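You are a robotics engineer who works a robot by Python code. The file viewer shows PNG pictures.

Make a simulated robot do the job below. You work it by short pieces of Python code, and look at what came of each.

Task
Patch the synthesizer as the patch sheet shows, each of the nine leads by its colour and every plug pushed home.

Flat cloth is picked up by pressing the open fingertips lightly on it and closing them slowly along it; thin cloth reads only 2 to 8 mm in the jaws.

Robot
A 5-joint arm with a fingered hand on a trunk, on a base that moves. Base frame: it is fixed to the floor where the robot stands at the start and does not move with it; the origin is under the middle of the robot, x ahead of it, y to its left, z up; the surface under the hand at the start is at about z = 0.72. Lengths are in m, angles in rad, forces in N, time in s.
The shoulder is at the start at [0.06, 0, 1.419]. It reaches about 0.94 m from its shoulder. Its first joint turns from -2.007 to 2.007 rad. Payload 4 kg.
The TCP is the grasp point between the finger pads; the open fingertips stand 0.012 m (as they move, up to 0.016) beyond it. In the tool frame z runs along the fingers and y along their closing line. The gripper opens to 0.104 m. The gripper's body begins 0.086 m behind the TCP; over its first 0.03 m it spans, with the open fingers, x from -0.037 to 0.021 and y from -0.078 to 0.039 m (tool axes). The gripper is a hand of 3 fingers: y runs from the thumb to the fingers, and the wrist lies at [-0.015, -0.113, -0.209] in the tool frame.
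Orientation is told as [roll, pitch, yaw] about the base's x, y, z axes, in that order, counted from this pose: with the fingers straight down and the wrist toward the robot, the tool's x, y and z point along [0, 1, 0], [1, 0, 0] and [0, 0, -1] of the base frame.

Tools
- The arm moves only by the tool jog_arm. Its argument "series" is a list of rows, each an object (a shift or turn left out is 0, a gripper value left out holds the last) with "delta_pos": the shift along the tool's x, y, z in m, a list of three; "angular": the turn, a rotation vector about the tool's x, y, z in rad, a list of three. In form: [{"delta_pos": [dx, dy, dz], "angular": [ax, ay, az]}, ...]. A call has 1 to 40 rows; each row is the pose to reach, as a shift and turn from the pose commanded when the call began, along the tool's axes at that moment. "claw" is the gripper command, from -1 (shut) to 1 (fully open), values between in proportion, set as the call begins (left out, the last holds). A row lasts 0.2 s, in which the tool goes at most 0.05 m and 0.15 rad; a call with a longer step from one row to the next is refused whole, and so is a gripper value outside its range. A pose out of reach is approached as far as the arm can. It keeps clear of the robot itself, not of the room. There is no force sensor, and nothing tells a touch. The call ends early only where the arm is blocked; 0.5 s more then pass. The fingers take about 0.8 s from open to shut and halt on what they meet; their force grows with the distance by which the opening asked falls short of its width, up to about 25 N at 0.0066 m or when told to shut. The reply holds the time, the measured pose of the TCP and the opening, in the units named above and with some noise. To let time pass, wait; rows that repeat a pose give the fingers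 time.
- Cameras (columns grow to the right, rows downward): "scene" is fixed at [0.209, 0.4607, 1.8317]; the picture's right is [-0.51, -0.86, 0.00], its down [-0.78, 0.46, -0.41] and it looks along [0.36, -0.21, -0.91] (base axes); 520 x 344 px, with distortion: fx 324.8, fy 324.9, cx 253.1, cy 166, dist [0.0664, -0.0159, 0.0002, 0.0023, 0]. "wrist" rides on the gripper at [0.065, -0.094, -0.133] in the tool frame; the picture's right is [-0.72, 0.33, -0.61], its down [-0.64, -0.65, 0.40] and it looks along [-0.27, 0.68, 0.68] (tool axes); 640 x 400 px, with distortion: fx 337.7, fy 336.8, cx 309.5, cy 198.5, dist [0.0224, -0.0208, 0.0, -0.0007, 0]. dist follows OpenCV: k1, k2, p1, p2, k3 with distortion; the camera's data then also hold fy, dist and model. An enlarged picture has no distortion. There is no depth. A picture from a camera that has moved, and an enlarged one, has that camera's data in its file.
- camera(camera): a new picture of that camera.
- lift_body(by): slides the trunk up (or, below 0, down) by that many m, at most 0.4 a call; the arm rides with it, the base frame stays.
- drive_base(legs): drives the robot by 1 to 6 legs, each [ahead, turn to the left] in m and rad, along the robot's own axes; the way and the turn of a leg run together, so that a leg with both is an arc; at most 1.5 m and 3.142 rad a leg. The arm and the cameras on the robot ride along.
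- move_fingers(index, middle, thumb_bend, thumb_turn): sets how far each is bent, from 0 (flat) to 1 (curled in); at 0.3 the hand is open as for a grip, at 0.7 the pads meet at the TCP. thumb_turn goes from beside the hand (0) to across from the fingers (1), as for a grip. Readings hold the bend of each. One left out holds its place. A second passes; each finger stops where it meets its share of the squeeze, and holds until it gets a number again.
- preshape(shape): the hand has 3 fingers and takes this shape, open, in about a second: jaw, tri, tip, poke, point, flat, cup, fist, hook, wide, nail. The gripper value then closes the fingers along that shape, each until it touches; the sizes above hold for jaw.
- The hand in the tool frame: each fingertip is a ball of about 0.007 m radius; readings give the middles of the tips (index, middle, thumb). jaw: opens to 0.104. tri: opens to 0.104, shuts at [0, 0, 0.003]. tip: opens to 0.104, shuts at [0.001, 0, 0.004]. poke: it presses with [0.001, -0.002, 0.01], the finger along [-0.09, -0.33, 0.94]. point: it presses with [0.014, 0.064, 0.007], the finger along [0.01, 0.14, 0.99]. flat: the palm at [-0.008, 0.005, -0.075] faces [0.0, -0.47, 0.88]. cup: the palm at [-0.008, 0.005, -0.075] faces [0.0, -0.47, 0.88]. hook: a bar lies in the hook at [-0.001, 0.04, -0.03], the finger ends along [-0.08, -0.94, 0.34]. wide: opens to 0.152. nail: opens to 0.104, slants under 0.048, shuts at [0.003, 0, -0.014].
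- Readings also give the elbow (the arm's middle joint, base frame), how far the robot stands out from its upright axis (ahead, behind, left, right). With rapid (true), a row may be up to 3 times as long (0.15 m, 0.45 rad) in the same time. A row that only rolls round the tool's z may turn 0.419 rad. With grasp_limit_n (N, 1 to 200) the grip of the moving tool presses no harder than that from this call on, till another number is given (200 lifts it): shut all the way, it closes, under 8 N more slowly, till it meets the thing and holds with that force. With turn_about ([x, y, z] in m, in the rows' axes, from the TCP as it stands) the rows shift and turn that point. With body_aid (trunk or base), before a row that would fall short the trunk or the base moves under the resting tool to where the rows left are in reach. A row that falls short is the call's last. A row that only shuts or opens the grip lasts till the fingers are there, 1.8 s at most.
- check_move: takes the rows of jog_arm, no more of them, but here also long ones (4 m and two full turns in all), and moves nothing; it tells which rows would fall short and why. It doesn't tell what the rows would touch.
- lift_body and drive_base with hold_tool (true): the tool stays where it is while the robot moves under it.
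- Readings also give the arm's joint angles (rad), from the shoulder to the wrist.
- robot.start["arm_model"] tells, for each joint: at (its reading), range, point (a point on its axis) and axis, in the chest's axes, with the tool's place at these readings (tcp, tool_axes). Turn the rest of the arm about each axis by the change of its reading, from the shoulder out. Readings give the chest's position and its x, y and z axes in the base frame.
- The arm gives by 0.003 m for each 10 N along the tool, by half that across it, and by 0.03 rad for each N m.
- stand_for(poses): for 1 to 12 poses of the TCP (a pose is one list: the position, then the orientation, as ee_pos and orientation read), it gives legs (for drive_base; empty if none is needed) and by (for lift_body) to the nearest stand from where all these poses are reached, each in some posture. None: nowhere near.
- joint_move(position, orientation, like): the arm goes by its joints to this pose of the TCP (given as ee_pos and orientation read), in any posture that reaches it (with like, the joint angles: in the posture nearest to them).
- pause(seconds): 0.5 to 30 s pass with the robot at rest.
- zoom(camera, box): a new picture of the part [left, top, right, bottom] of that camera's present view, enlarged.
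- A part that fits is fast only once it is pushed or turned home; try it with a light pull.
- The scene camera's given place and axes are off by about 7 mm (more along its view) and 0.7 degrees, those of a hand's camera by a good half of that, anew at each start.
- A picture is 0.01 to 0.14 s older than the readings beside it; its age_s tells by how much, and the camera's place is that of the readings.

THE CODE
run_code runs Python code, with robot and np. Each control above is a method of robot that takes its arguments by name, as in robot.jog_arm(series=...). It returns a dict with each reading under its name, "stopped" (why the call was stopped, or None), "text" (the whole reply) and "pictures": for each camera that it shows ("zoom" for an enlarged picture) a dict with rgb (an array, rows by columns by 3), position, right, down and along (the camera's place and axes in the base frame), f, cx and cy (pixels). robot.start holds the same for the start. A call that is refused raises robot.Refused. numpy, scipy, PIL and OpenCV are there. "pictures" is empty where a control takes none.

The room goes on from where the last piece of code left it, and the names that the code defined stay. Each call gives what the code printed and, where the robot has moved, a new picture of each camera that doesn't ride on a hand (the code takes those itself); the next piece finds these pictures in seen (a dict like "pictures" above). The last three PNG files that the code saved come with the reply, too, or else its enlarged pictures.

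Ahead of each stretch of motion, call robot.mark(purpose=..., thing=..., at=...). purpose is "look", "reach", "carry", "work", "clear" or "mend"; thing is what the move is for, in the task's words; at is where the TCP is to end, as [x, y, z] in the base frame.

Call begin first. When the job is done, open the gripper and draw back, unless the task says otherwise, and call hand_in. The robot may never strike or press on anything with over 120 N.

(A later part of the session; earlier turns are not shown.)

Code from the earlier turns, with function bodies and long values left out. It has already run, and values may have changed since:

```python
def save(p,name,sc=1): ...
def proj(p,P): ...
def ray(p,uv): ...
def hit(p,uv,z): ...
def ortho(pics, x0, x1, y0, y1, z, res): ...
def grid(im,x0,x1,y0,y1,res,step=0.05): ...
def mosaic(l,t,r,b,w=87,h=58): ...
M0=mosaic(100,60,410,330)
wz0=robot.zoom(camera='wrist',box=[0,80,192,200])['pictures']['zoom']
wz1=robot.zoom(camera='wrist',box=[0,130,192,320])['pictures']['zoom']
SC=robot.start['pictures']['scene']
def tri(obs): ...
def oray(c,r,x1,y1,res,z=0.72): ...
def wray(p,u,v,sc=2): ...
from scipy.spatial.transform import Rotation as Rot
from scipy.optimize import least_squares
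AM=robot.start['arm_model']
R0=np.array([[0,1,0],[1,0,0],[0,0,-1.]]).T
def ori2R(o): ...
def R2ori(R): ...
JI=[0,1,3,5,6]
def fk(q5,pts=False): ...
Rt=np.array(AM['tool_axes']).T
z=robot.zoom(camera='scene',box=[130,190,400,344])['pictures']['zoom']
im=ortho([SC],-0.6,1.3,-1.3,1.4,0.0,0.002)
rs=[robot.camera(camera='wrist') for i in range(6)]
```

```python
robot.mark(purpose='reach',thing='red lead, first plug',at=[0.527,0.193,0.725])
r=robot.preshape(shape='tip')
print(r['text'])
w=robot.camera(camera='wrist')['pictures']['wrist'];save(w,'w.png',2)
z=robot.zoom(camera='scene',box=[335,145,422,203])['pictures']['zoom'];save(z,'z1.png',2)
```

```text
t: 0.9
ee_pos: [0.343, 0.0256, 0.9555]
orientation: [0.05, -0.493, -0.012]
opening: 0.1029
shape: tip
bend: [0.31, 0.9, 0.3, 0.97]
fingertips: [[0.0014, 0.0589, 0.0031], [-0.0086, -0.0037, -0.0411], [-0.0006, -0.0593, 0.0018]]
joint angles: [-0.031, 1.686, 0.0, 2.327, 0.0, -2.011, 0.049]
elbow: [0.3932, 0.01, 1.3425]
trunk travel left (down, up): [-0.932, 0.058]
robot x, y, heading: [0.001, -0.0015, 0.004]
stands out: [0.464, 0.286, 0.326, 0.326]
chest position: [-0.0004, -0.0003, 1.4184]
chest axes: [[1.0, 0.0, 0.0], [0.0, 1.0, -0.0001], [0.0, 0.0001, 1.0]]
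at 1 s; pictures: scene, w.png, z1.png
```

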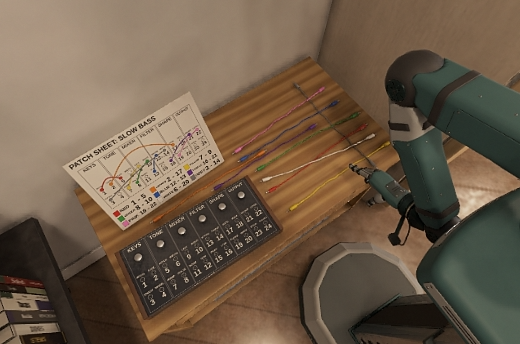

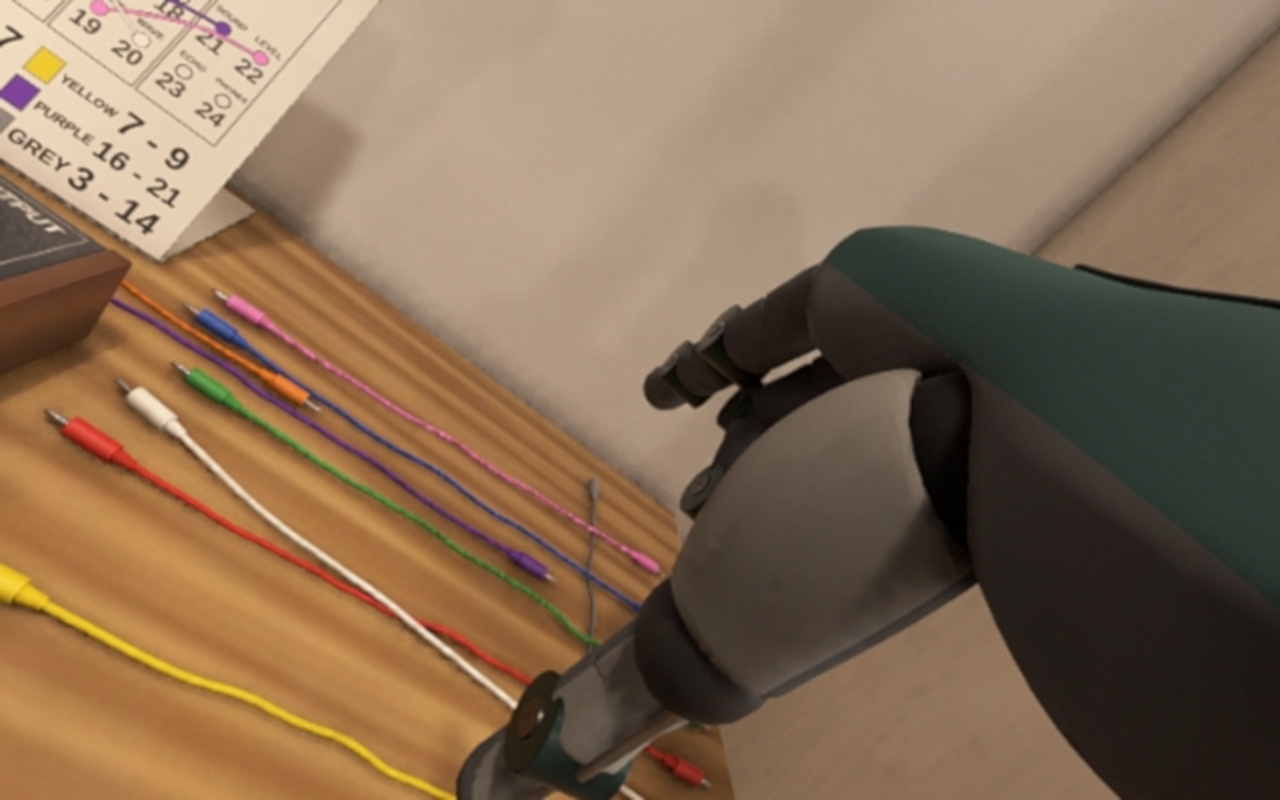

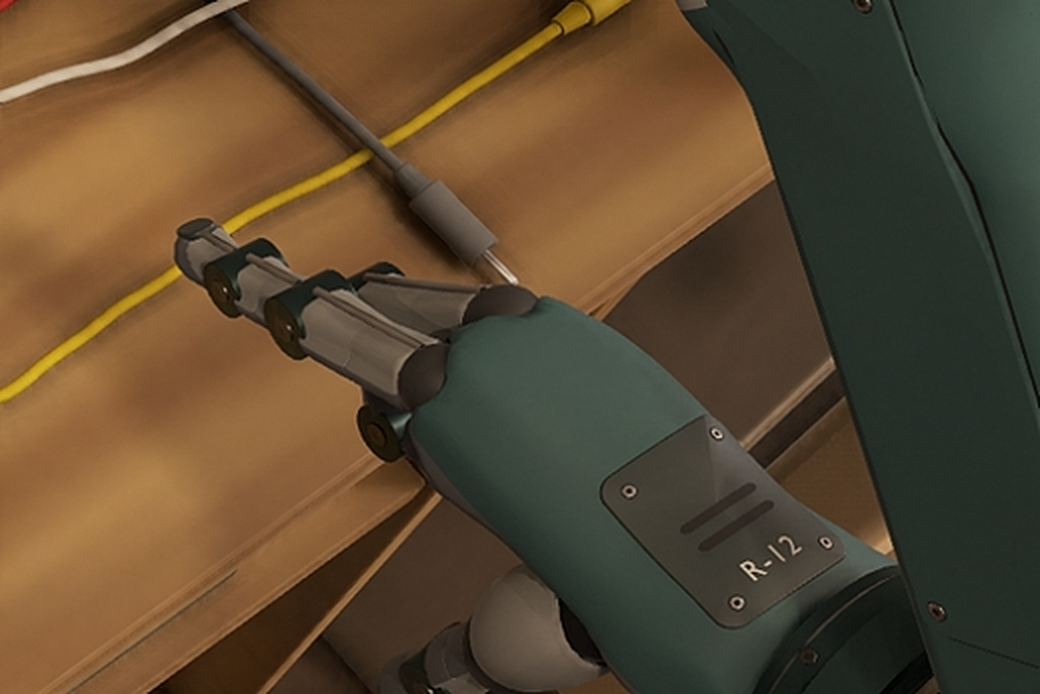

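```python
ST={'r':r}
def unit(v): v=np.array(v,float); return v/np.linalg.norm(v)
def Rz(a): return Rot.from_euler('z',a).as_matrix()
def rv(v): return Rot.from_rotvec(v).as_matrix()
def qnow(): j=ST['r']['joint angles']; return np.array([j[i] for i in JI])
def chest():
    r=ST['r']; C=np.array(r['chest axes']).T; U,_,Vt=np.linalg.svd(C); return np.array(r['chest position']),U@Vt
_ax=[unit(AM['axis'][j]) for j in JI]; _pt=[np.array(AM['point'][j]) for j in JI]; _at=np.array([AM['at'][j] for j in JI])
_U,_,_Vt=np.linalg.svd(np.array(AM['tool_axes']).T); _RT=_U@_Vt; _tcp=np.array(AM['tcp'])
def _rod(a,t):
    K=np.array([[0,-a[2],a[1]],[a[2],0,-a[0]],[-a[1],a[0],0]]); return np.eye(3)+np.sin(t)*K+(1-np.cos(t))*K@K
def FK(q,ch=None,pts=False):
    c,C=ch if ch is not None else chest()
    R=C.copy();t=c.copy();P=[]
    for k in range(5):
        P.append(R@_pt[k]+t)
        S=_rod(_ax[k],q[k]-_at[k]); t=t+R@(_pt[k]-S@_pt[k]); R=R@S
    return (R@_tcp+t,R@_RT,P) if pts else (R@_tcp+t,R@_RT)
LO=np.array([AM['range'][j][0] for j in JI]);HI=np.array([AM['range'][j][1] for j in JI])
def IKdir(P,D,pt,dt,q0,ch=None):
    # tool point pt at world P, tool direction dt along world D
    def f(q):
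        p,R=FK(q,ch); return np.r_[(p+R@pt-P)*5,R@dt-D]
    s=least_squares(f,np.clip(q0,LO+1e-3,HI-1e-3),bounds=(LO,HI),xtol=1e-10,ftol=1e-12)
    return s.x,np.abs(s.fun).max()
def pin_dir(a): a=np.radians(a); return np.array([np.sin(a),0,np.cos(a)])
def mkch(x,y,h,z): return np.array([x,y,z]),Rz(h)
PIN=np.array([0.001,0,0.005]); DOWN=np.array([0,0,-1.])
HEAD=np.radians(93.5)
def rail(y): return -np.tan(HEAD-np.pi/2)*y
def show(q,ch=None):
    p,R,P=FK(q,ch,True)
    return 'q %s tcp %s x %s y %s z %s elbow %s wrist %s cam %s'%tuple(np.round(v,3) for v in (q,p,R[:,0],R[:,1],R[:,2],P[2],P[3],p+R@[0.065,-0.094,-0.133]))
def psi(d): d=np.radians(d); return np.array([np.cos(d),np.sin(d),0])
for nm,P,ps in [('white',[0.574,0.19,0.722],81.5),('red',[0.527,0.19,0.722],90),('green',[0.623,0.185,0.722],91),('blue',[0.689,0.22,0.722],93)]:
  for yb in (-0.15,-0.25,-0.35,-0.45):
    ch=mkch(rail(yb),yb,HEAD,1.2)
    q,e=IKdir(np.array(P),psi(ps),PIN,pin_dir(50),np.array([1,1.5,1.2,-0.8,0.9]),ch)
    print(nm,yb,round(e,4),show(q,ch))
for nm,P in [('j20',[0.422,0.364,0.797]),('j6',[0.471,0.59,0.797]),('j1',[0.467,0.70,0.797]),('hang',[0.33,0.4,0.47])]:
  for yb in (-0.2,0,0.15):
    ch=mkch(rail(yb),yb,HEAD,1.2)
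    q,e=IKdir(np.array(P),DOWN,PIN,pin_dir(50),np.array([1,1.5,1.2,-0.8,-0.9]),ch)
    print(nm,yb,round(e,4),show(q,ch))
```

```text
white -0.15 0.0 q [ 1.229  1.63   1.43  -1.288  0.59 ] tcp [0.572 0.186 0.725] x [-0.223  0.808  0.545] y [ 0.839 -0.125  0.53 ] z [ 0.496  0.576 -0.65 ] elbow [0.315 0.042 1.143] wrist [0.376 0.068 0.792] cam [0.412 0.174 0.797]
white -0.25 0.0 q [ 1.097  1.477  1.343 -0.626  0.911] tcp [0.573 0.186 0.725] x [0.083 0.762 0.642] y [ 0.988 -0.148  0.047] z [ 0.131  0.63  -0.765] elbow [ 0.305 -0.016  1.195] wrist [0.432 0.059 0.87 ] cam [0.468 0.166 0.864]
white -0.35 0.0 q [ 0.976  1.553  1.01  -0.215  1.097] tcp [0.574 0.186 0.725] x [0.217 0.742 0.634] y [ 0.976 -0.146 -0.162] z [-0.028  0.654 -0.756] elbow [ 0.287 -0.083  1.169] wrist [0.466 0.054 0.892] cam [0.5   0.161 0.882]
white -0.45 0.021 q [0.873 1.904 0.215 0.287 1.23 ] tcp [0.571 0.182 0.728] x [0.277 0.723 0.632] y [ 0.955 -0.132 -0.267] z [-0.11   0.678 -0.727] elbow [ 0.248 -0.178  1.054] wrist [0.481 0.044 0.901] cam [0.514 0.151 0.891]
red -0.15 0.0886 q [ 1.181  1.776  1.396 -1.649  0.44 ] tcp [0.522 0.192 0.724] x [-0.412  0.806  0.425] y [ 0.659 -0.059  0.75 ] z [ 0.629  0.589 -0.507] elbow [0.298 0.051 1.094] wrist [0.321 0.063 0.739] cam [0.349 0.171 0.749]
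red -0.25 0.0 q [ 1.054  1.55   1.467 -1.097  0.688] tcp [0.526 0.186 0.725] x [-0.24   0.766  0.596] y [ 0.928 -0.     0.373] z [ 0.286  0.643 -0.711] elbow [ 0.297 -0.004  1.17 ] wrist [0.364 0.04  0.822] cam [0.385 0.15  0.823]
red -0.35 0.0 q [ 0.934  1.502  1.241 -0.526  0.936] tcp [0.527 0.186 0.725] x [-0.01   0.766  0.643] y [1.    0.    0.016] z [ 0.012  0.643 -0.766] elbow [ 0.279 -0.071  1.186] wrist [0.411 0.04  0.874] cam [0.431 0.15  0.867]
red -0.45 0.0 q [ 0.829  1.661  0.754 -0.069  1.095] tcp [0.528 0.186 0.725] x [0.103 0.766 0.634] y [ 0.987  0.    -0.16 ] z [-0.123  0.643 -0.756] elbow [ 0.256 -0.15   1.132] wrist [0.44  0.04  0.892] cam [0.458 0.15  0.882]
green -0.15 0.1683 q [ 1.244  1.831  1.082 -1.383  0.443] tcp [0.616 0.191 0.724] x [-0.358  0.83   0.428] y [ 0.659 -0.101  0.745] z [ 0.662  0.549 -0.511] elbow [0.3   0.03  1.077] wrist [0.408 0.075 0.74 ] cam [0.443 0.181 0.75 ]
green -0.25 0.0462 q [ 1.121  1.899  0.86  -1.227  0.445] tcp [0.619 0.183 0.724] x [-0.456  0.779  0.43 ] y [ 0.668 -0.019  0.744] z [ 0.588  0.626 -0.512] elbow [ 0.281 -0.039  1.055] wrist [0.427 0.043 0.74 ] cam [0.449 0.153 0.75 ]
green -0.35 0.0 q [ 1.015  1.725  0.827 -0.555  0.743] tcp [0.622 0.181 0.725] x [-0.197  0.763  0.616] y [0.958 0.017 0.286] z [ 0.208  0.647 -0.734] elbow [ 0.287 -0.1    1.111] wrist [0.473 0.032 0.837] cam [0.492 0.143 0.836]
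green -0.45 0.0683 q [ 0.917  1.954  0.215 -0.032  0.892] tcp [0.61  0.167 0.735] x [-0.096  0.747  0.657] y [0.994 0.039 0.101] z [ 0.05   0.663 -0.747] elbow [ 0.251 -0.193  1.039] wrist [0.489 0.013 0.87 ] cam [0.504 0.124 0.868]
blue -0.15 0.193 q [ 1.234  2.007  0.582 -1.054  0.446] tcp [0.682 0.226 0.724] x [-0.365  0.826  0.431] y [ 0.664 -0.094  0.742] z [ 0.653  0.556 -0.513] elbow [0.275 0.023 1.023] wrist [0.476 0.108 0.741] cam [0.509 0.214 0.751]
blue -0.25 0.0851 q [ 1.124  2.114  0.215 -0.646  0.518] tcp [0.683 0.219 0.726] x [-0.374  0.786  0.492] y [ 0.783 -0.016  0.622] z [ 0.497  0.618 -0.61 ] elbow [ 0.249 -0.058  0.993] wrist [0.496 0.08  0.776] cam [0.519 0.189 0.781]
blue -0.35 0.1087 q [ 1.026  1.99   0.215 -0.237  0.698] tcp [0.666 0.201 0.74 ] x [-0.232  0.772  0.592] y [0.943 0.03  0.331] z [ 0.238  0.636 -0.734] elbow [ 0.26  -0.122  1.028] wrist [0.513 0.053 0.848] cam [0.531 0.164 0.846]
blue -0.45 0.2649 q [ 0.937  1.944  0.215 -0.154  0.77 ] tcp [0.636 0.165 0.763] x [-0.234  0.739  0.632] y [0.961 0.077 0.267] z [ 0.149  0.669 -0.728] elbow [ 0.256 -0.197  1.041] wrist [0.499 0.006 0.876] cam [0.51  0.117 0.876]
j20 -0.2 0.0 q [ 0.707  1.227  1.646 -0.764 -1.103] tcp [0.419 0.364 0.801] x [-0.636 -0.095 -0.766] y [-0.148  0.989  0.   ] z [ 0.758  0.113 -0.643] elbow [0.209 0.125 1.279] wrist [0.287 0.229 0.947] cam [0.291 0.249 0.837]
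j20 0 0.0 q [ 0.96   1.153  2.072 -1.115 -1.103] tcp [0.419 0.364 0.801] x [-0.639  0.068 -0.766] y [ 0.105  0.994 -0.   ] z [ 0.762 -0.081 -0.643] elbow [0.251 0.262 1.304] wrist [0.257 0.267 0.947] cam [0.266 0.286 0.837]
j20 0.15 0.0 q [ 1.233  1.166  2.237 -1.293 -1.103] tcp [0.419 0.365 0.801] x [-0.597  0.237 -0.766] y [0.369 0.929 0.   ] z [ 0.712 -0.283 -0.643] elbow [0.288 0.337 1.299] wrist [0.237 0.315 0.947] cam [0.251 0.331 0.837]
j6 -0.2 0.0795 q [ 0.594  1.83   0.215  0.032 -1.106] tcp [0.458 0.573 0.808] x [-0.606 -0.146 -0.782] y [-0.26   0.965  0.021] z [ 0.752  0.216 -0.623] elbow [0.17  0.134 1.077] wrist [0.339 0.421 0.948] cam [0.343 0.444 0.838]
j6 0 0.0 q [ 0.753  1.307  1.396 -0.593 -1.103] tcp [0.468 0.59  0.801] x [-0.639 -0.065 -0.766] y [-0.101  0.995  0.   ] z [ 0.762  0.077 -0.643] elbow [0.212 0.32  1.252] wrist [0.33  0.462 0.947] cam [0.334 0.482 0.837]
j6 0.15 0.0 q [ 0.922  1.193  1.78  -0.864 -1.103] tcp [0.468 0.59  0.801] x [-0.641  0.043 -0.766] y [0.067 0.998 0.   ] z [ 0.764 -0.052 -0.643] elbow [0.237 0.424 1.29 ] wrist [0.31  0.487 0.947] cam [0.318 0.506 0.837]
j1 -0.2 0.4205 q [ 0.529  1.814  0.215 -0.04  -1.112] tcp [0.418 0.614 0.836] x [-0.56  -0.126 -0.819] y [-0.326  0.942  0.078] z [ 0.762  0.311 -0.568] elbow [0.153 0.146 1.082] wrist [0.304 0.444 0.958] cam [0.311 0.476 0.851]
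j1 0 0.0 q [ 0.661  1.499  0.916 -0.305 -1.103] tcp [0.464 0.699 0.801] x [-0.631 -0.124 -0.766] y [-0.192  0.981  0.   ] z [ 0.752  0.147 -0.643] elbow [0.189 0.341 1.187] wrist [0.338 0.559 0.947] cam [0.341 0.58  0.837]
j1 0.15 0.0 q [ 0.797  1.269  1.509 -0.669 -1.103] tcp [0.464 0.7   0.801] x [-0.642 -0.037 -0.766] y [-0.058  0.998  0.   ] z [ 0.765  0.045 -0.643] elbow [0.212 0.458 1.265] wrist [0.32  0.578 0.947] cam [0.326 0.598 0.837]
hang -0.2 0.1079 q [ 0.554  2.373  0.215 -0.444 -1.096] tcp [0.318 0.385 0.496] x [-0.631 -0.208 -0.747] y [-0.292  0.956 -0.019] z [ 0.718  0.206 -0.664] elbow [0.108 0.044 0.93 ] wrist [0.211 0.236 0.648] cam [0.209 0.254 0.537]
hang 0 0.0 q [ 0.78   2.179  0.985 -1.054 -1.103] tcp [0.327 0.4   0.474] x [-0.641 -0.048 -0.766] y [-0.074  0.997 -0.   ] z [ 0.764  0.057 -0.643] elbow [0.166 0.253 0.975] wrist [0.185 0.275 0.62 ] cam [0.191 0.295 0.51 ]
hang 0.15 0.0 q [ 1.057  2.19   1.206 -1.286 -1.103] tcp [0.327 0.401 0.474] x [-0.63   0.129 -0.766] y [ 0.201  0.98  -0.   ] z [ 0.75  -0.154 -0.643] elbow [0.201 0.348 0.973] wrist [0.157 0.32  0.62 ] cam [0.167 0.337 0.51 ]
at 1 s; pictures: none, as the robot has not moved
```

```python
LOG=[]
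def upd(r):
    ST['r']=r; LOG.append({k:v for k,v in r.items() if k not in('pictures','text')}); return r
def pose(r=None):
    r=r or ST['r']; return np.array(r['ee_pos']),ori2R(r['orientation'])
def brief(r=None):
    r=r or ST['r']
    print('t',r['t'],'stopped',r['stopped'],'pos',r['ee_pos'],'ori',r['orientation'],'open',r['opening'],'q',np.round(qnow(),3),'tips',r['fingertips'][0],r['fingertips'][2],'base',r['robot x, y, heading'],'cz',r['chest position'][2])
def claw_of(o): return float(np.clip(o/0.104*2-1,-1,1))
def rows_from(qs,q0,ch=None):
    p0,R0_=FK(q0,ch); rows=[]
    for q in qs:
        p,R=FK(q,ch)
        rows.append({'delta_pos':[float(v) for v in R0_.T@(p-p0)],'angular':[float(v) for v in Rot.from_matrix(R0_.T@R).as_rotvec()]})
    return rows
def timed(dense,vmax=0.04,wmax=0.12,ramp=3):
    dense=np.array(dense); F=[FK(q) for q in dense]
    ds=[max(np.linalg.norm(F[i+1][0]-F[i][0])/vmax,np.linalg.norm(Rot.from_matrix(F[i][1].T@F[i+1][1]).as_rotvec())/wmax,1e-9) for i in range(len(F)-1)]
    S=np.r_[0,np.cumsum(ds)]; L=S[-1]
    for n in range(1,200):
        v=np.array([min(1,(i+1)/(ramp+0.0),(n-i)/(ramp+0.0)) for i in range(n)])
        if v.sum()>=L: break
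    s=np.cumsum(v)/v.sum()*L
    return np.stack([np.interp(s,S,dense[:,k]) for k in range(5)],1)
def run_qs(qs,claw=None,**kw):
    q0=qnow(); out=None
    for i in range(0,len(qs),40):
        a=dict(series=rows_from(qs[i:i+40],q0),**kw)
        if claw is not None and i==0: a['claw']=claw
        out=upd(robot.jog_arm(**a)); q0=qs[min(i+39,len(qs)-1)]
        if out['stopped']: break
    brief(); return out
robot.mark(purpose='reach',thing='white lead, first plug',at=[0.572,0.186,0.725])
r=upd(robot.drive_base(legs=[[0,float(HEAD-0.004)],[-0.27,0]]))
print(r['text'])
print(show(qnow()))
```

```text
t: 6.9
ee_pos: [-0.03, 0.0693, 0.9561]
orientation: [0.048, -0.491, 1.607]
opening: 0.1039
shape: tip
bend: [0.3, 0.93, 0.3, 0.97]
fingertips: [[0.0007, 0.0577, 0.002], [-0.0092, -0.0036, -0.0468], [0.0005, -0.0602, 0.0023]]
joint angles: [-0.031, 1.686, 0.0, 2.328, 0.0, -2.011, 0.047]
elbow: [-0.0175, 0.1159, 1.3423]
trunk travel left (down, up): [-0.932, 0.058]
robot x, y, heading: [0.011, -0.2763, 1.61]
stands out: [0.466, 0.286, 0.326, 0.326]
chest position: [0.0115, -0.2741, 1.4196]
chest axes: [[-0.0454, 0.999, -0.0014], [-0.999, -0.0454, -0.0001], [-0.0002, 0.0014, 1.0]]
q [-0.031  1.686  2.328 -2.011  0.047] tcp [-0.029  0.068  0.956] x [-0.997 -0.057  0.043] y [-0.03   0.882  0.471] z [-0.064  0.469 -0.881] elbow [-0.017  0.118  1.343] wrist [ 0.002 -0.13   1.087] cam [-0.083 -0.081  1.032]
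at 7 s; pictures: scene
```

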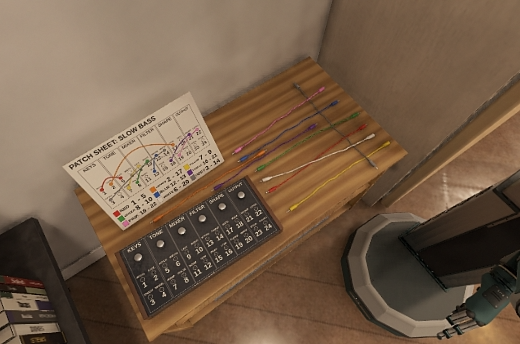

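```python
z=robot.zoom(camera='scene',box=[290,20,520,260])['pictures']['zoom'];save(z,'z1.png',2.5)
z=robot.zoom(camera='scene',box=[300,130,430,230])['pictures']['zoom'];save(z,'z2.png',2)
w=robot.camera(camera='wrist')['pictures']['wrist'];save(w,'w.png',2)
print(hit(SC,[[365,203],[375,209],[470,150]],0.0),hit(SC,[[408,153],[310,56],[150,341],[72,193]],0.715))
```

```text
[[ 3.89182790e-01 -4.03218830e-01  0.00000000e+00]
 [ 3.32135194e-01 -4.29365469e-01  0.00000000e+00]
 [ 3.39925442e-01 -1.16544103e+00 -2.22044605e-16]] [[ 0.39423045 -0.32865492  0.715     ]
 [ 0.97666112 -0.28361547  0.715     ]
 [ 0.30896563  0.75979661  0.715     ]
 [ 0.88442923  0.81606984  0.715     ]]
at 7 s; pictures: z1.png, z2.png, w.png
```

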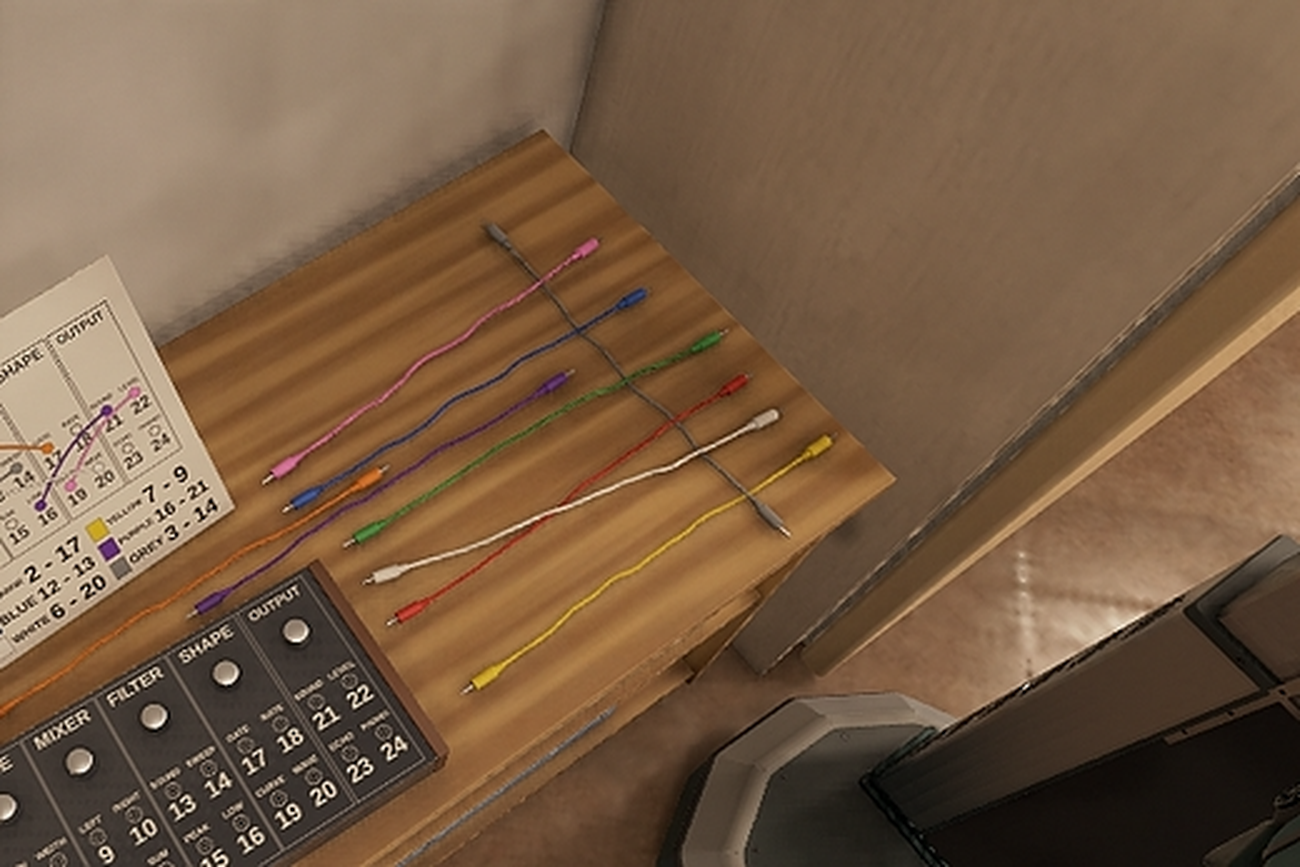

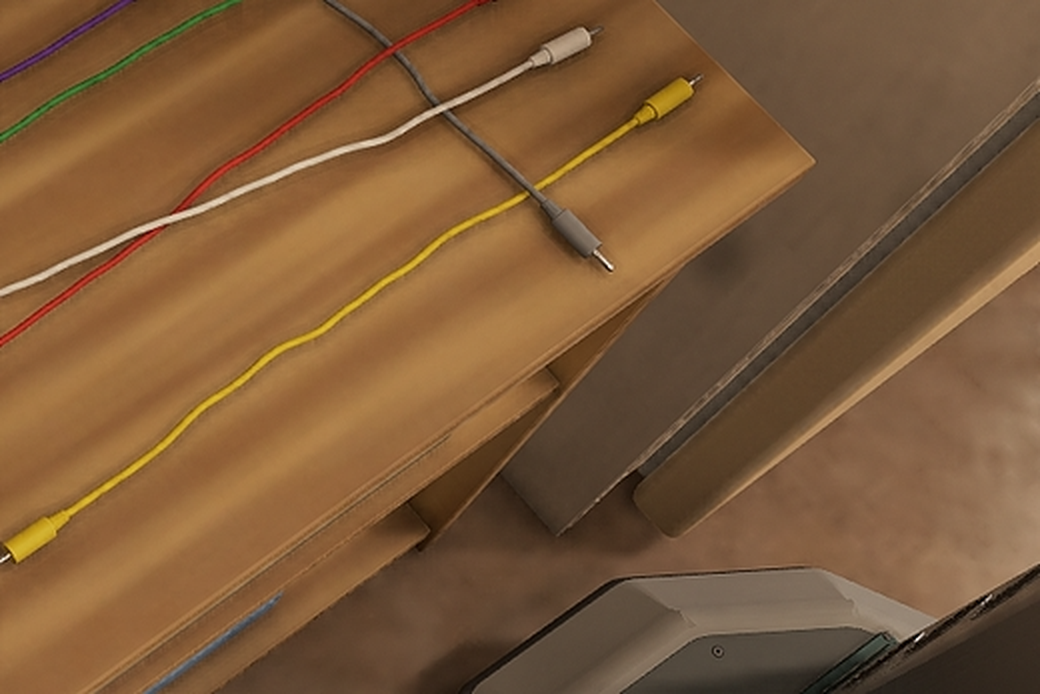

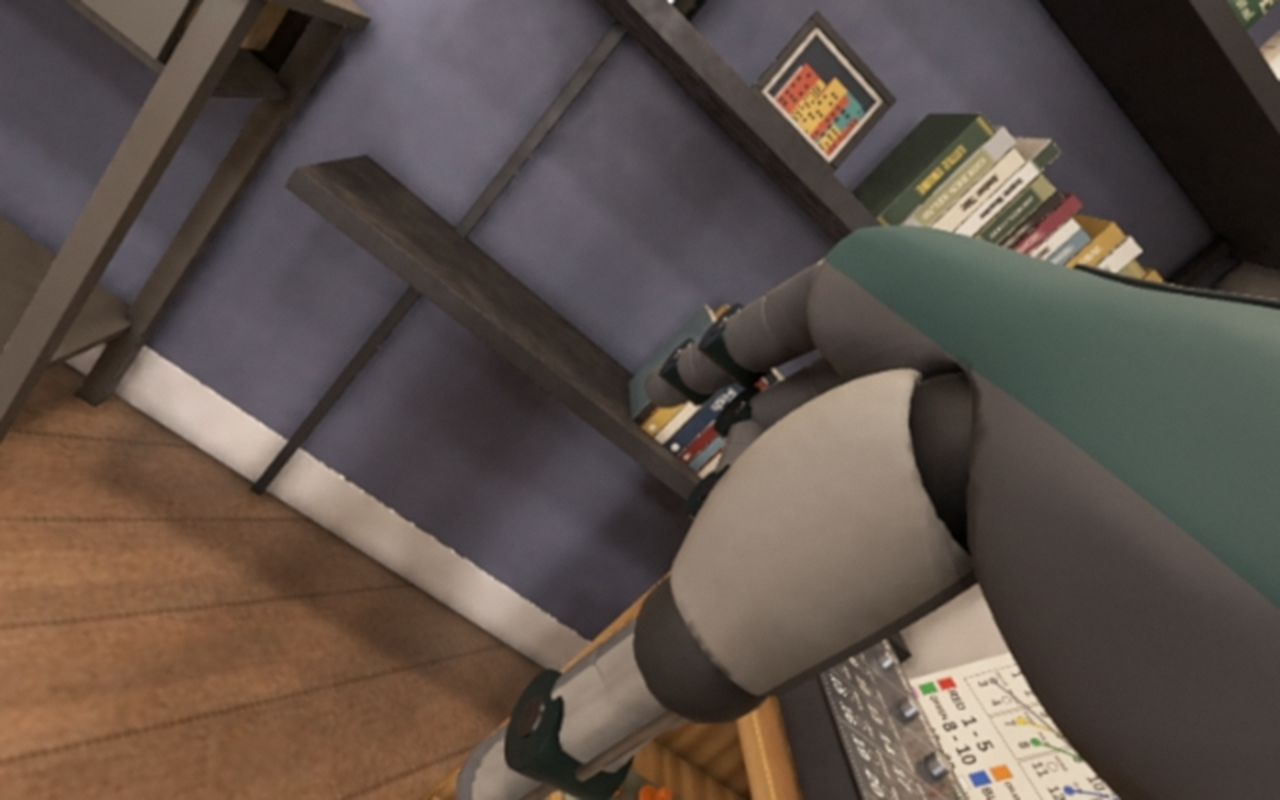

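```python
c,C=chest(); ch2=(c+[0,0,-0.24],C)
qp,e=IKdir(np.array([0.574,0.186,0.722+0.06]),psi(81.5),PIN,pin_dir(50),np.array([1,1.5,1.2,-0.8,0.9]),ch2)
print(e,show(qp,ch2))
q0=qnow()
qs=timed([q0+(qp-q0)*s for s in np.linspace(0,1,80)])
print(len(qs),np.round([FK(q)[0] for q in qs[::3]],3))
ck=robot.check_move(series=rows_from(qs,q0)); print(ck['text'])
```

```text
5.917877299310703e-11 q [ 1.058  1.26   1.48  -0.512  0.949] tcp [0.573 0.182 0.785] x [0.113 0.758 0.643] y [ 0.989 -0.148  0.001] z [ 0.096  0.636 -0.766] elbow [ 0.293 -0.037  1.248] wrist [0.439 0.054 0.936] cam [0.475 0.161 0.929]
20 [[-0.024  0.076  0.952]
 [ 0.04   0.145  0.925]
 [ 0.138  0.208  0.915]
 [ 0.249  0.242  0.925]
 [ 0.363  0.247  0.949]
 [ 0.473  0.226  0.983]
 [ 0.563  0.188  1.02 ]]
every row is in reach
fingertips at the last pose, as now bent (base frame): [[0.631, 0.176, 1.024], [0.564, 0.146, 1.055], [0.514, 0.192, 1.023]]
at 7 s; pictures: scene
```

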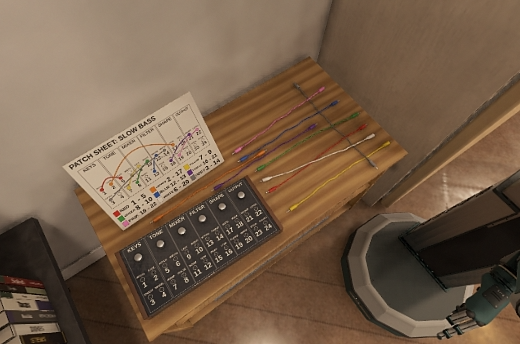

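```python
def wpic():
    p=robot.camera(camera='wrist')['pictures']['wrist']; p['r']=LOG[-1]; return p
def wzoom(box):
    p=robot.zoom(camera='wrist',box=[int(b) for b in box])['pictures']['zoom']; p['r']=LOG[-1]; return p
def szoom(box):
    return robot.zoom(camera='scene',box=[int(b) for b in box])['pictures']['zoom']
def szoom_at(P,w=87):
    u,v=proj(SC,P)[0]; h=round(w*344/520); l=int(np.clip(u-w/2,0,520-w)); t=int(np.clip(v-h/2,0,344-h)); return szoom([l,t,l+w,t+h])
def wzoom_uv(u,v,w=107):
    h=round(w*400/640); l=int(np.clip(u-w/2,0,640-w)); t=int(np.clip(v-h/2,0,400-h)); return wzoom([l,t,l+w,t+h])
run_qs(qs,claw=claw_of(0.032))
print(ST['r']['text'])
W={}
W['a']=wpic(); W['a_z']=[wzoom([0,0,320,200]),wzoom([0,200,320,400])]
save(W['a'],'w1.png',2)
upd(robot.lift_body(by=-0.24)); brief()
W['b']=wpic(); W['b_z']=[wzoom([0,0,320,200]),wzoom([0,200,320,400]),wzoom([160,100,480,300])]
save(W['b'],'w2.png',2)
save(szoom_at([0.55,0.17,0.79]),'z1.png',2)
print(show(qnow()))
```

```text
t 11.3 stopped None pos [0.5744, 0.1862, 1.0248] ori [0.7, 0.002, -0.148] open 0.0322 q [ 1.054  1.264  1.471 -0.504  0.951] tips [0.0002, 0.0231, 0.0041] [-0.0005, -0.0241, 0.0025] base [0.011, -0.2762, 1.61] cz 1.4187
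t: 11.3
ee_pos: [0.5744, 0.1862, 1.0248]
orientation: [0.7, 0.002, -0.148]
opening: 0.0322
shape: tip
bend: [0.57, 0.93, 0.58, 1.0]
fingertips: [[0.0002, 0.0231, 0.0041], [-0.0092, -0.0036, -0.0468], [-0.0005, -0.0241, 0.0025]]
joint angles: [1.054, 1.264, 0.0, 1.471, 0.0, -0.504, 0.951]
elbow: [0.2925, -0.0372, 1.486]
joints allow a turn about the tool's z of: [0.0, 0.0]
trunk travel left (down, up): [-0.932, 0.058]
robot x, y, heading: [0.011, -0.2762, 1.61]
stands out: [0.453, 0.286, 0.326, 0.628]
chest position: [0.0124, -0.2758, 1.4187]
chest axes: [[-0.0454, 0.999, -0.0001], [-0.999, -0.0454, 0.0002], [0.0002, 0.0001, 1.0]]
t 14.8 stopped None pos [0.5727, 0.1842, 0.7852] ori [0.7, 0.002, -0.148] open 0.0322 q [ 1.054  1.269  1.47  -0.51   0.951] tips [0.0002, 0.0231, 0.0041] [-0.0005, -0.0241, 0.0025] base [0.011, -0.2762, 1.61] cz 1.1831
q [ 1.054  1.269  1.47  -0.51   0.951] tcp [0.574 0.184 0.786] x [0.112 0.757 0.644] y [ 0.989 -0.145 -0.001] z [ 0.092  0.637 -0.765] elbow [ 0.294 -0.037  1.248] wrist [0.44  0.055 0.937] cam [0.476 0.162 0.93 ]
at 15 s; pictures: scene, w1.png, w2.png, z1.png
```

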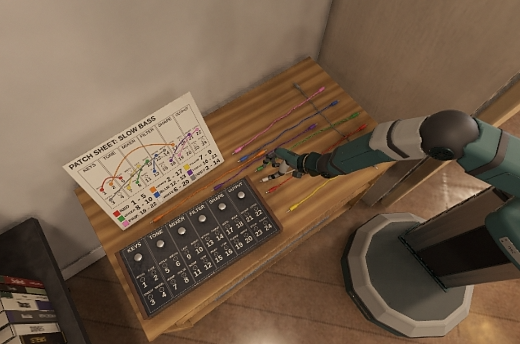

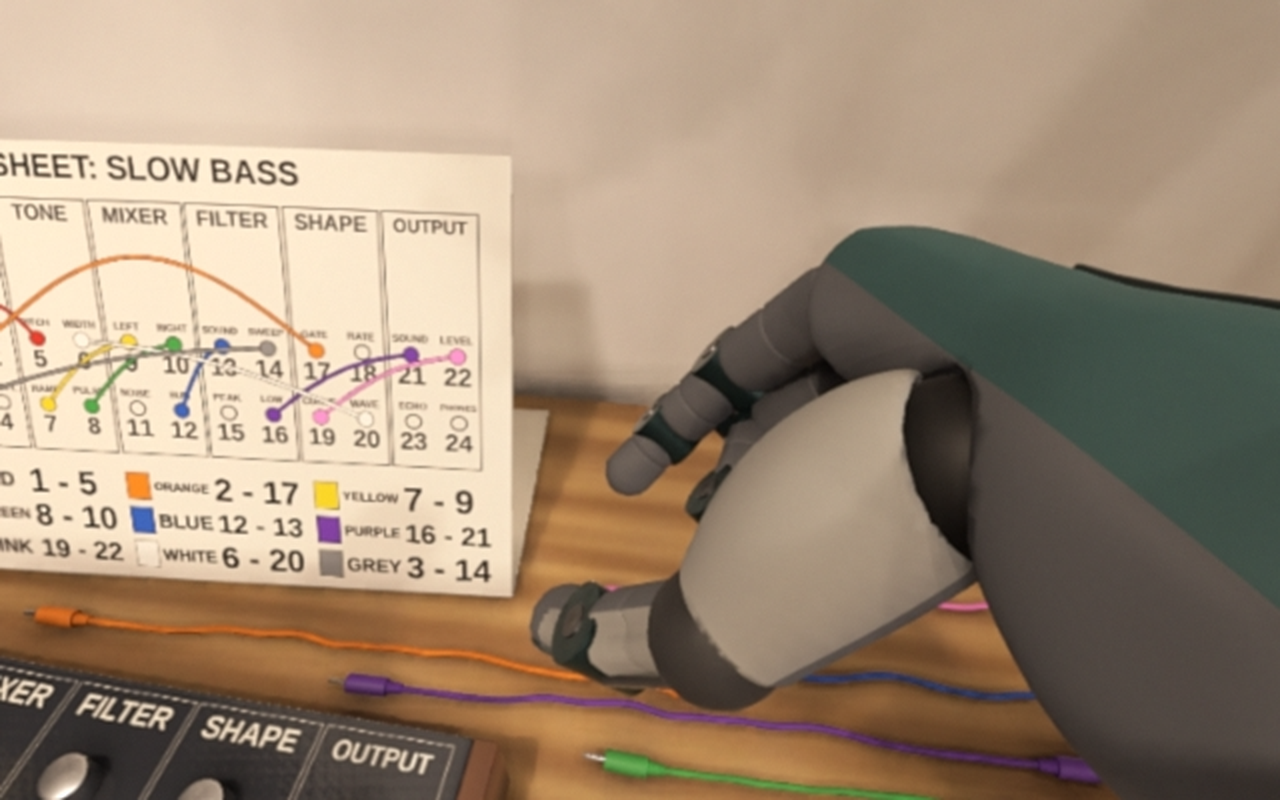

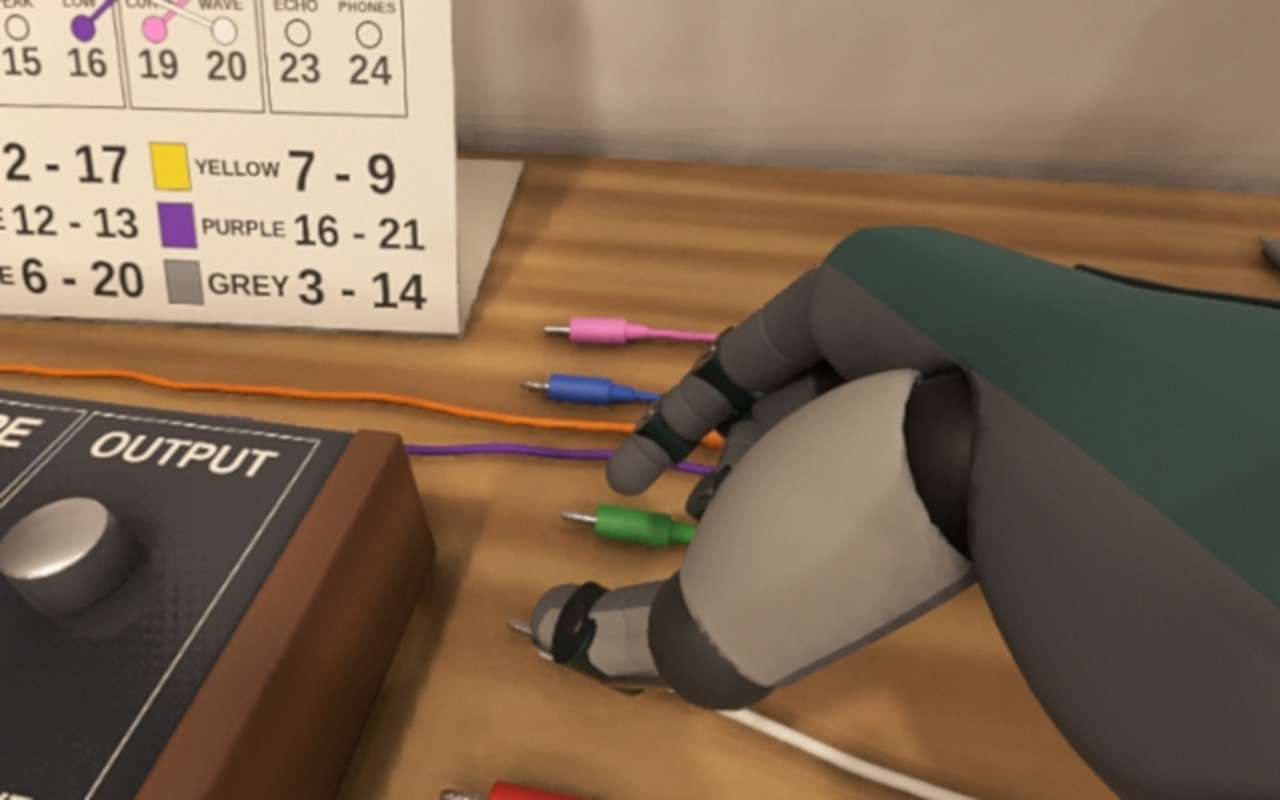

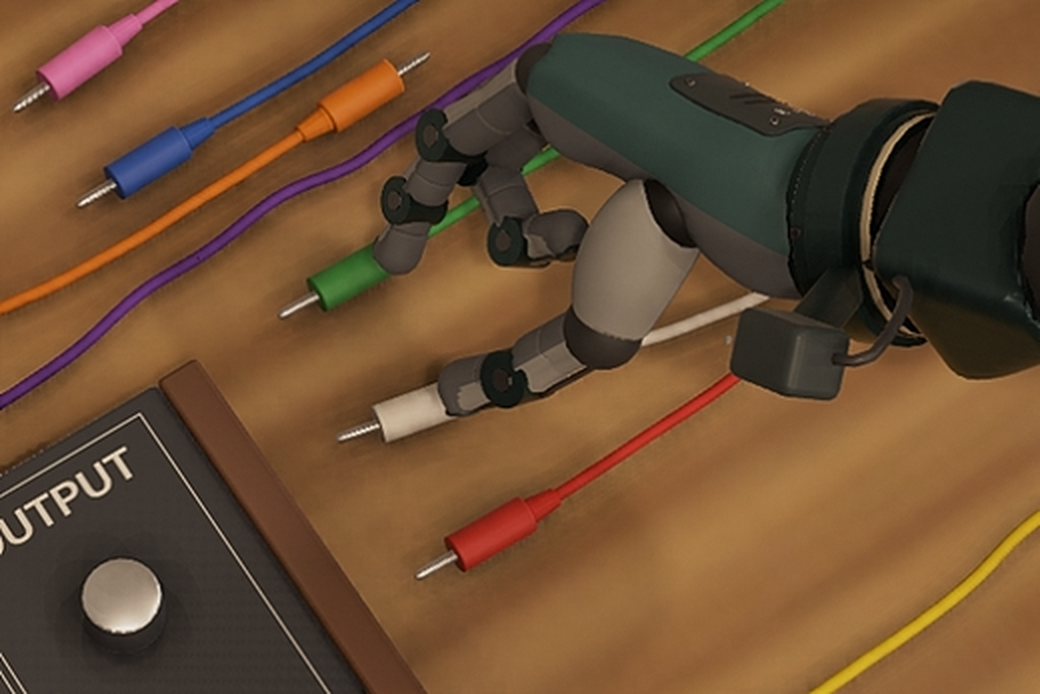

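```python
save(W['b_z'][0],'w1.png',2); save(W['b_z'][1],'w2.png',2); save(W['a_z'][1],'w3.png',2)
ZB=szoom_at([0.55,0.17,0.79])
```

```text
at 15 s; pictures: w1.png, w2.png, w3.png
```

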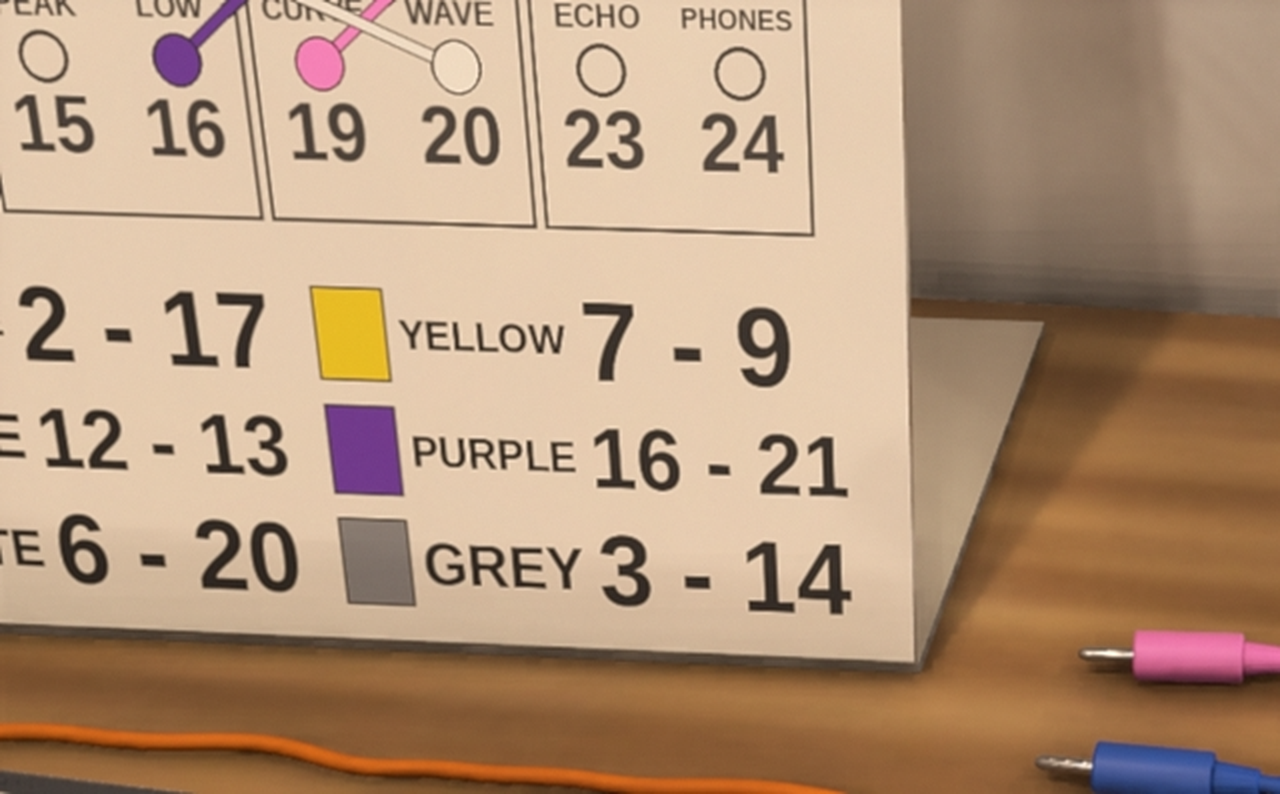

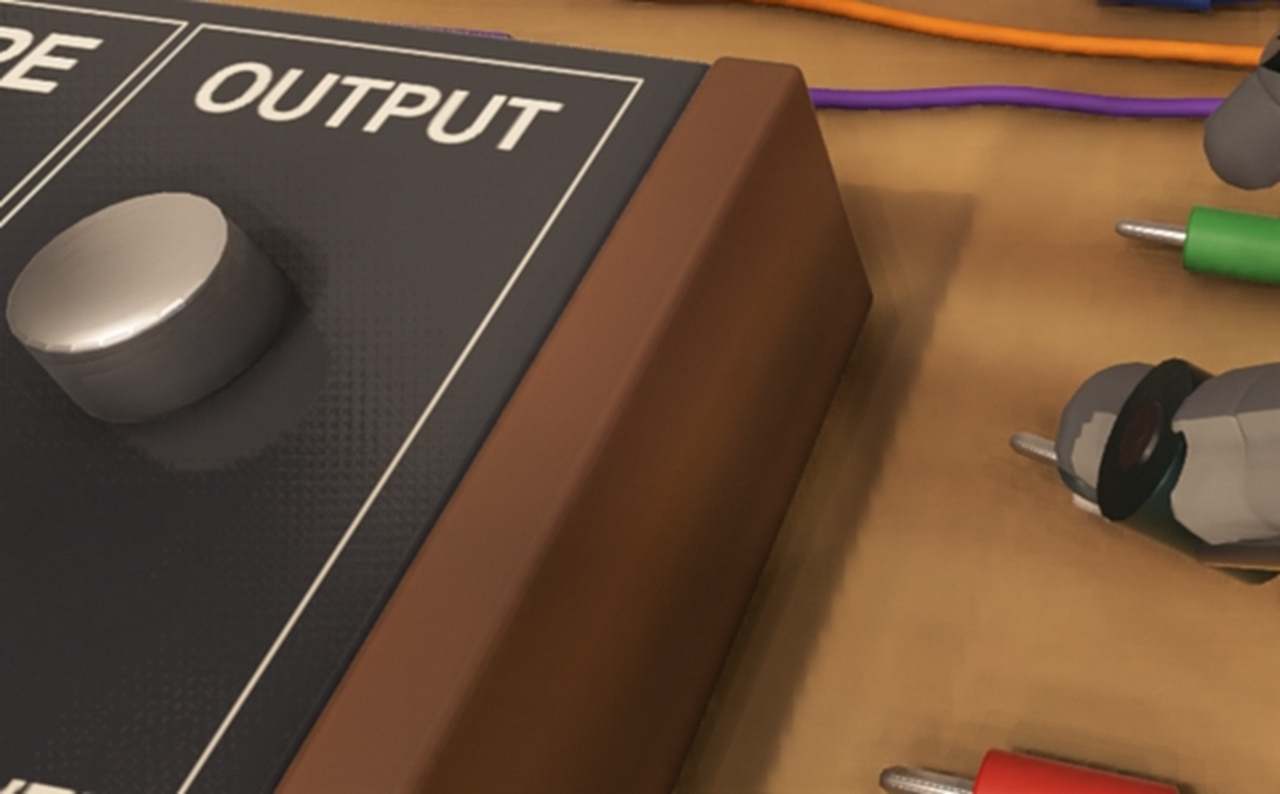

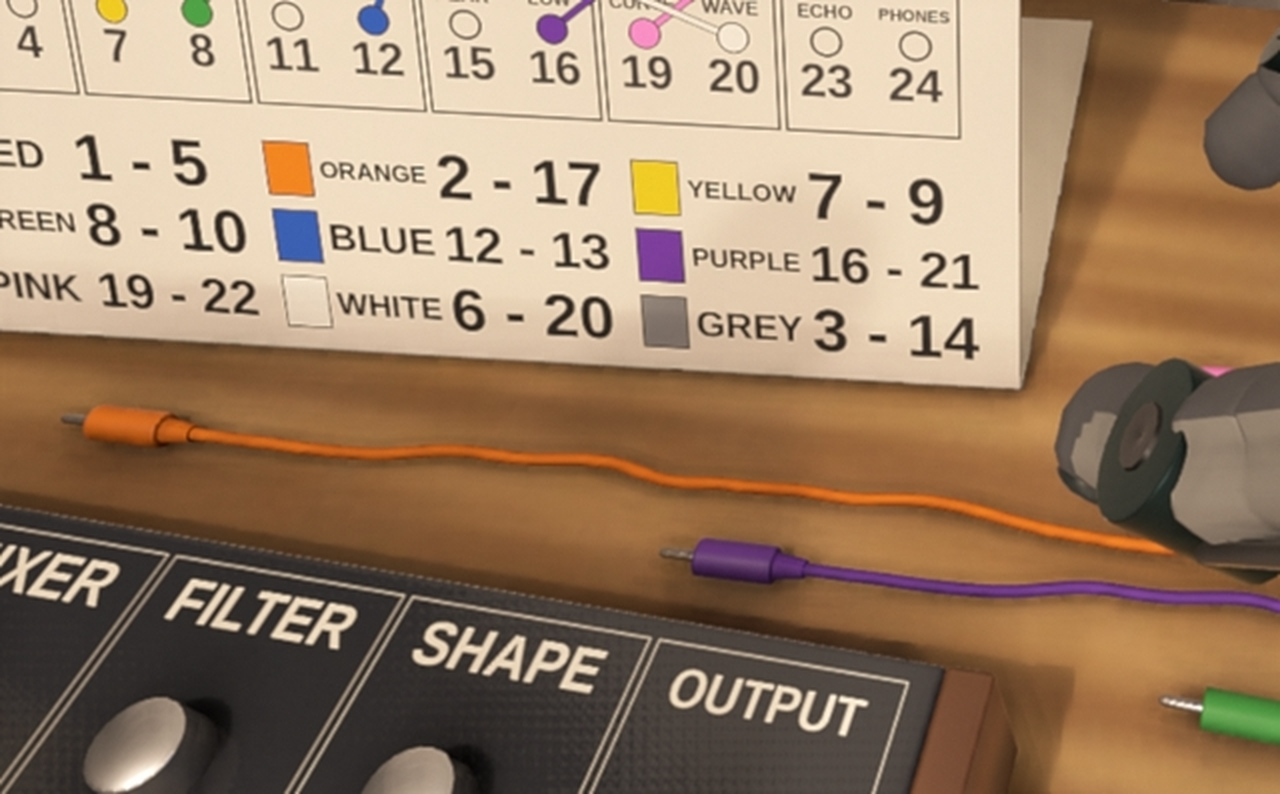

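```python
ZS=szoom([150,115,237,173]); save(ZS,'z1.png',2)
ZS2=szoom([150,150,237,208]); save(ZS2,'z2.png',2)
save(W['b_z'][2],'w3.png',2)
```

```text
at 15 s; pictures: z1.png, z2.png, w3.png
```

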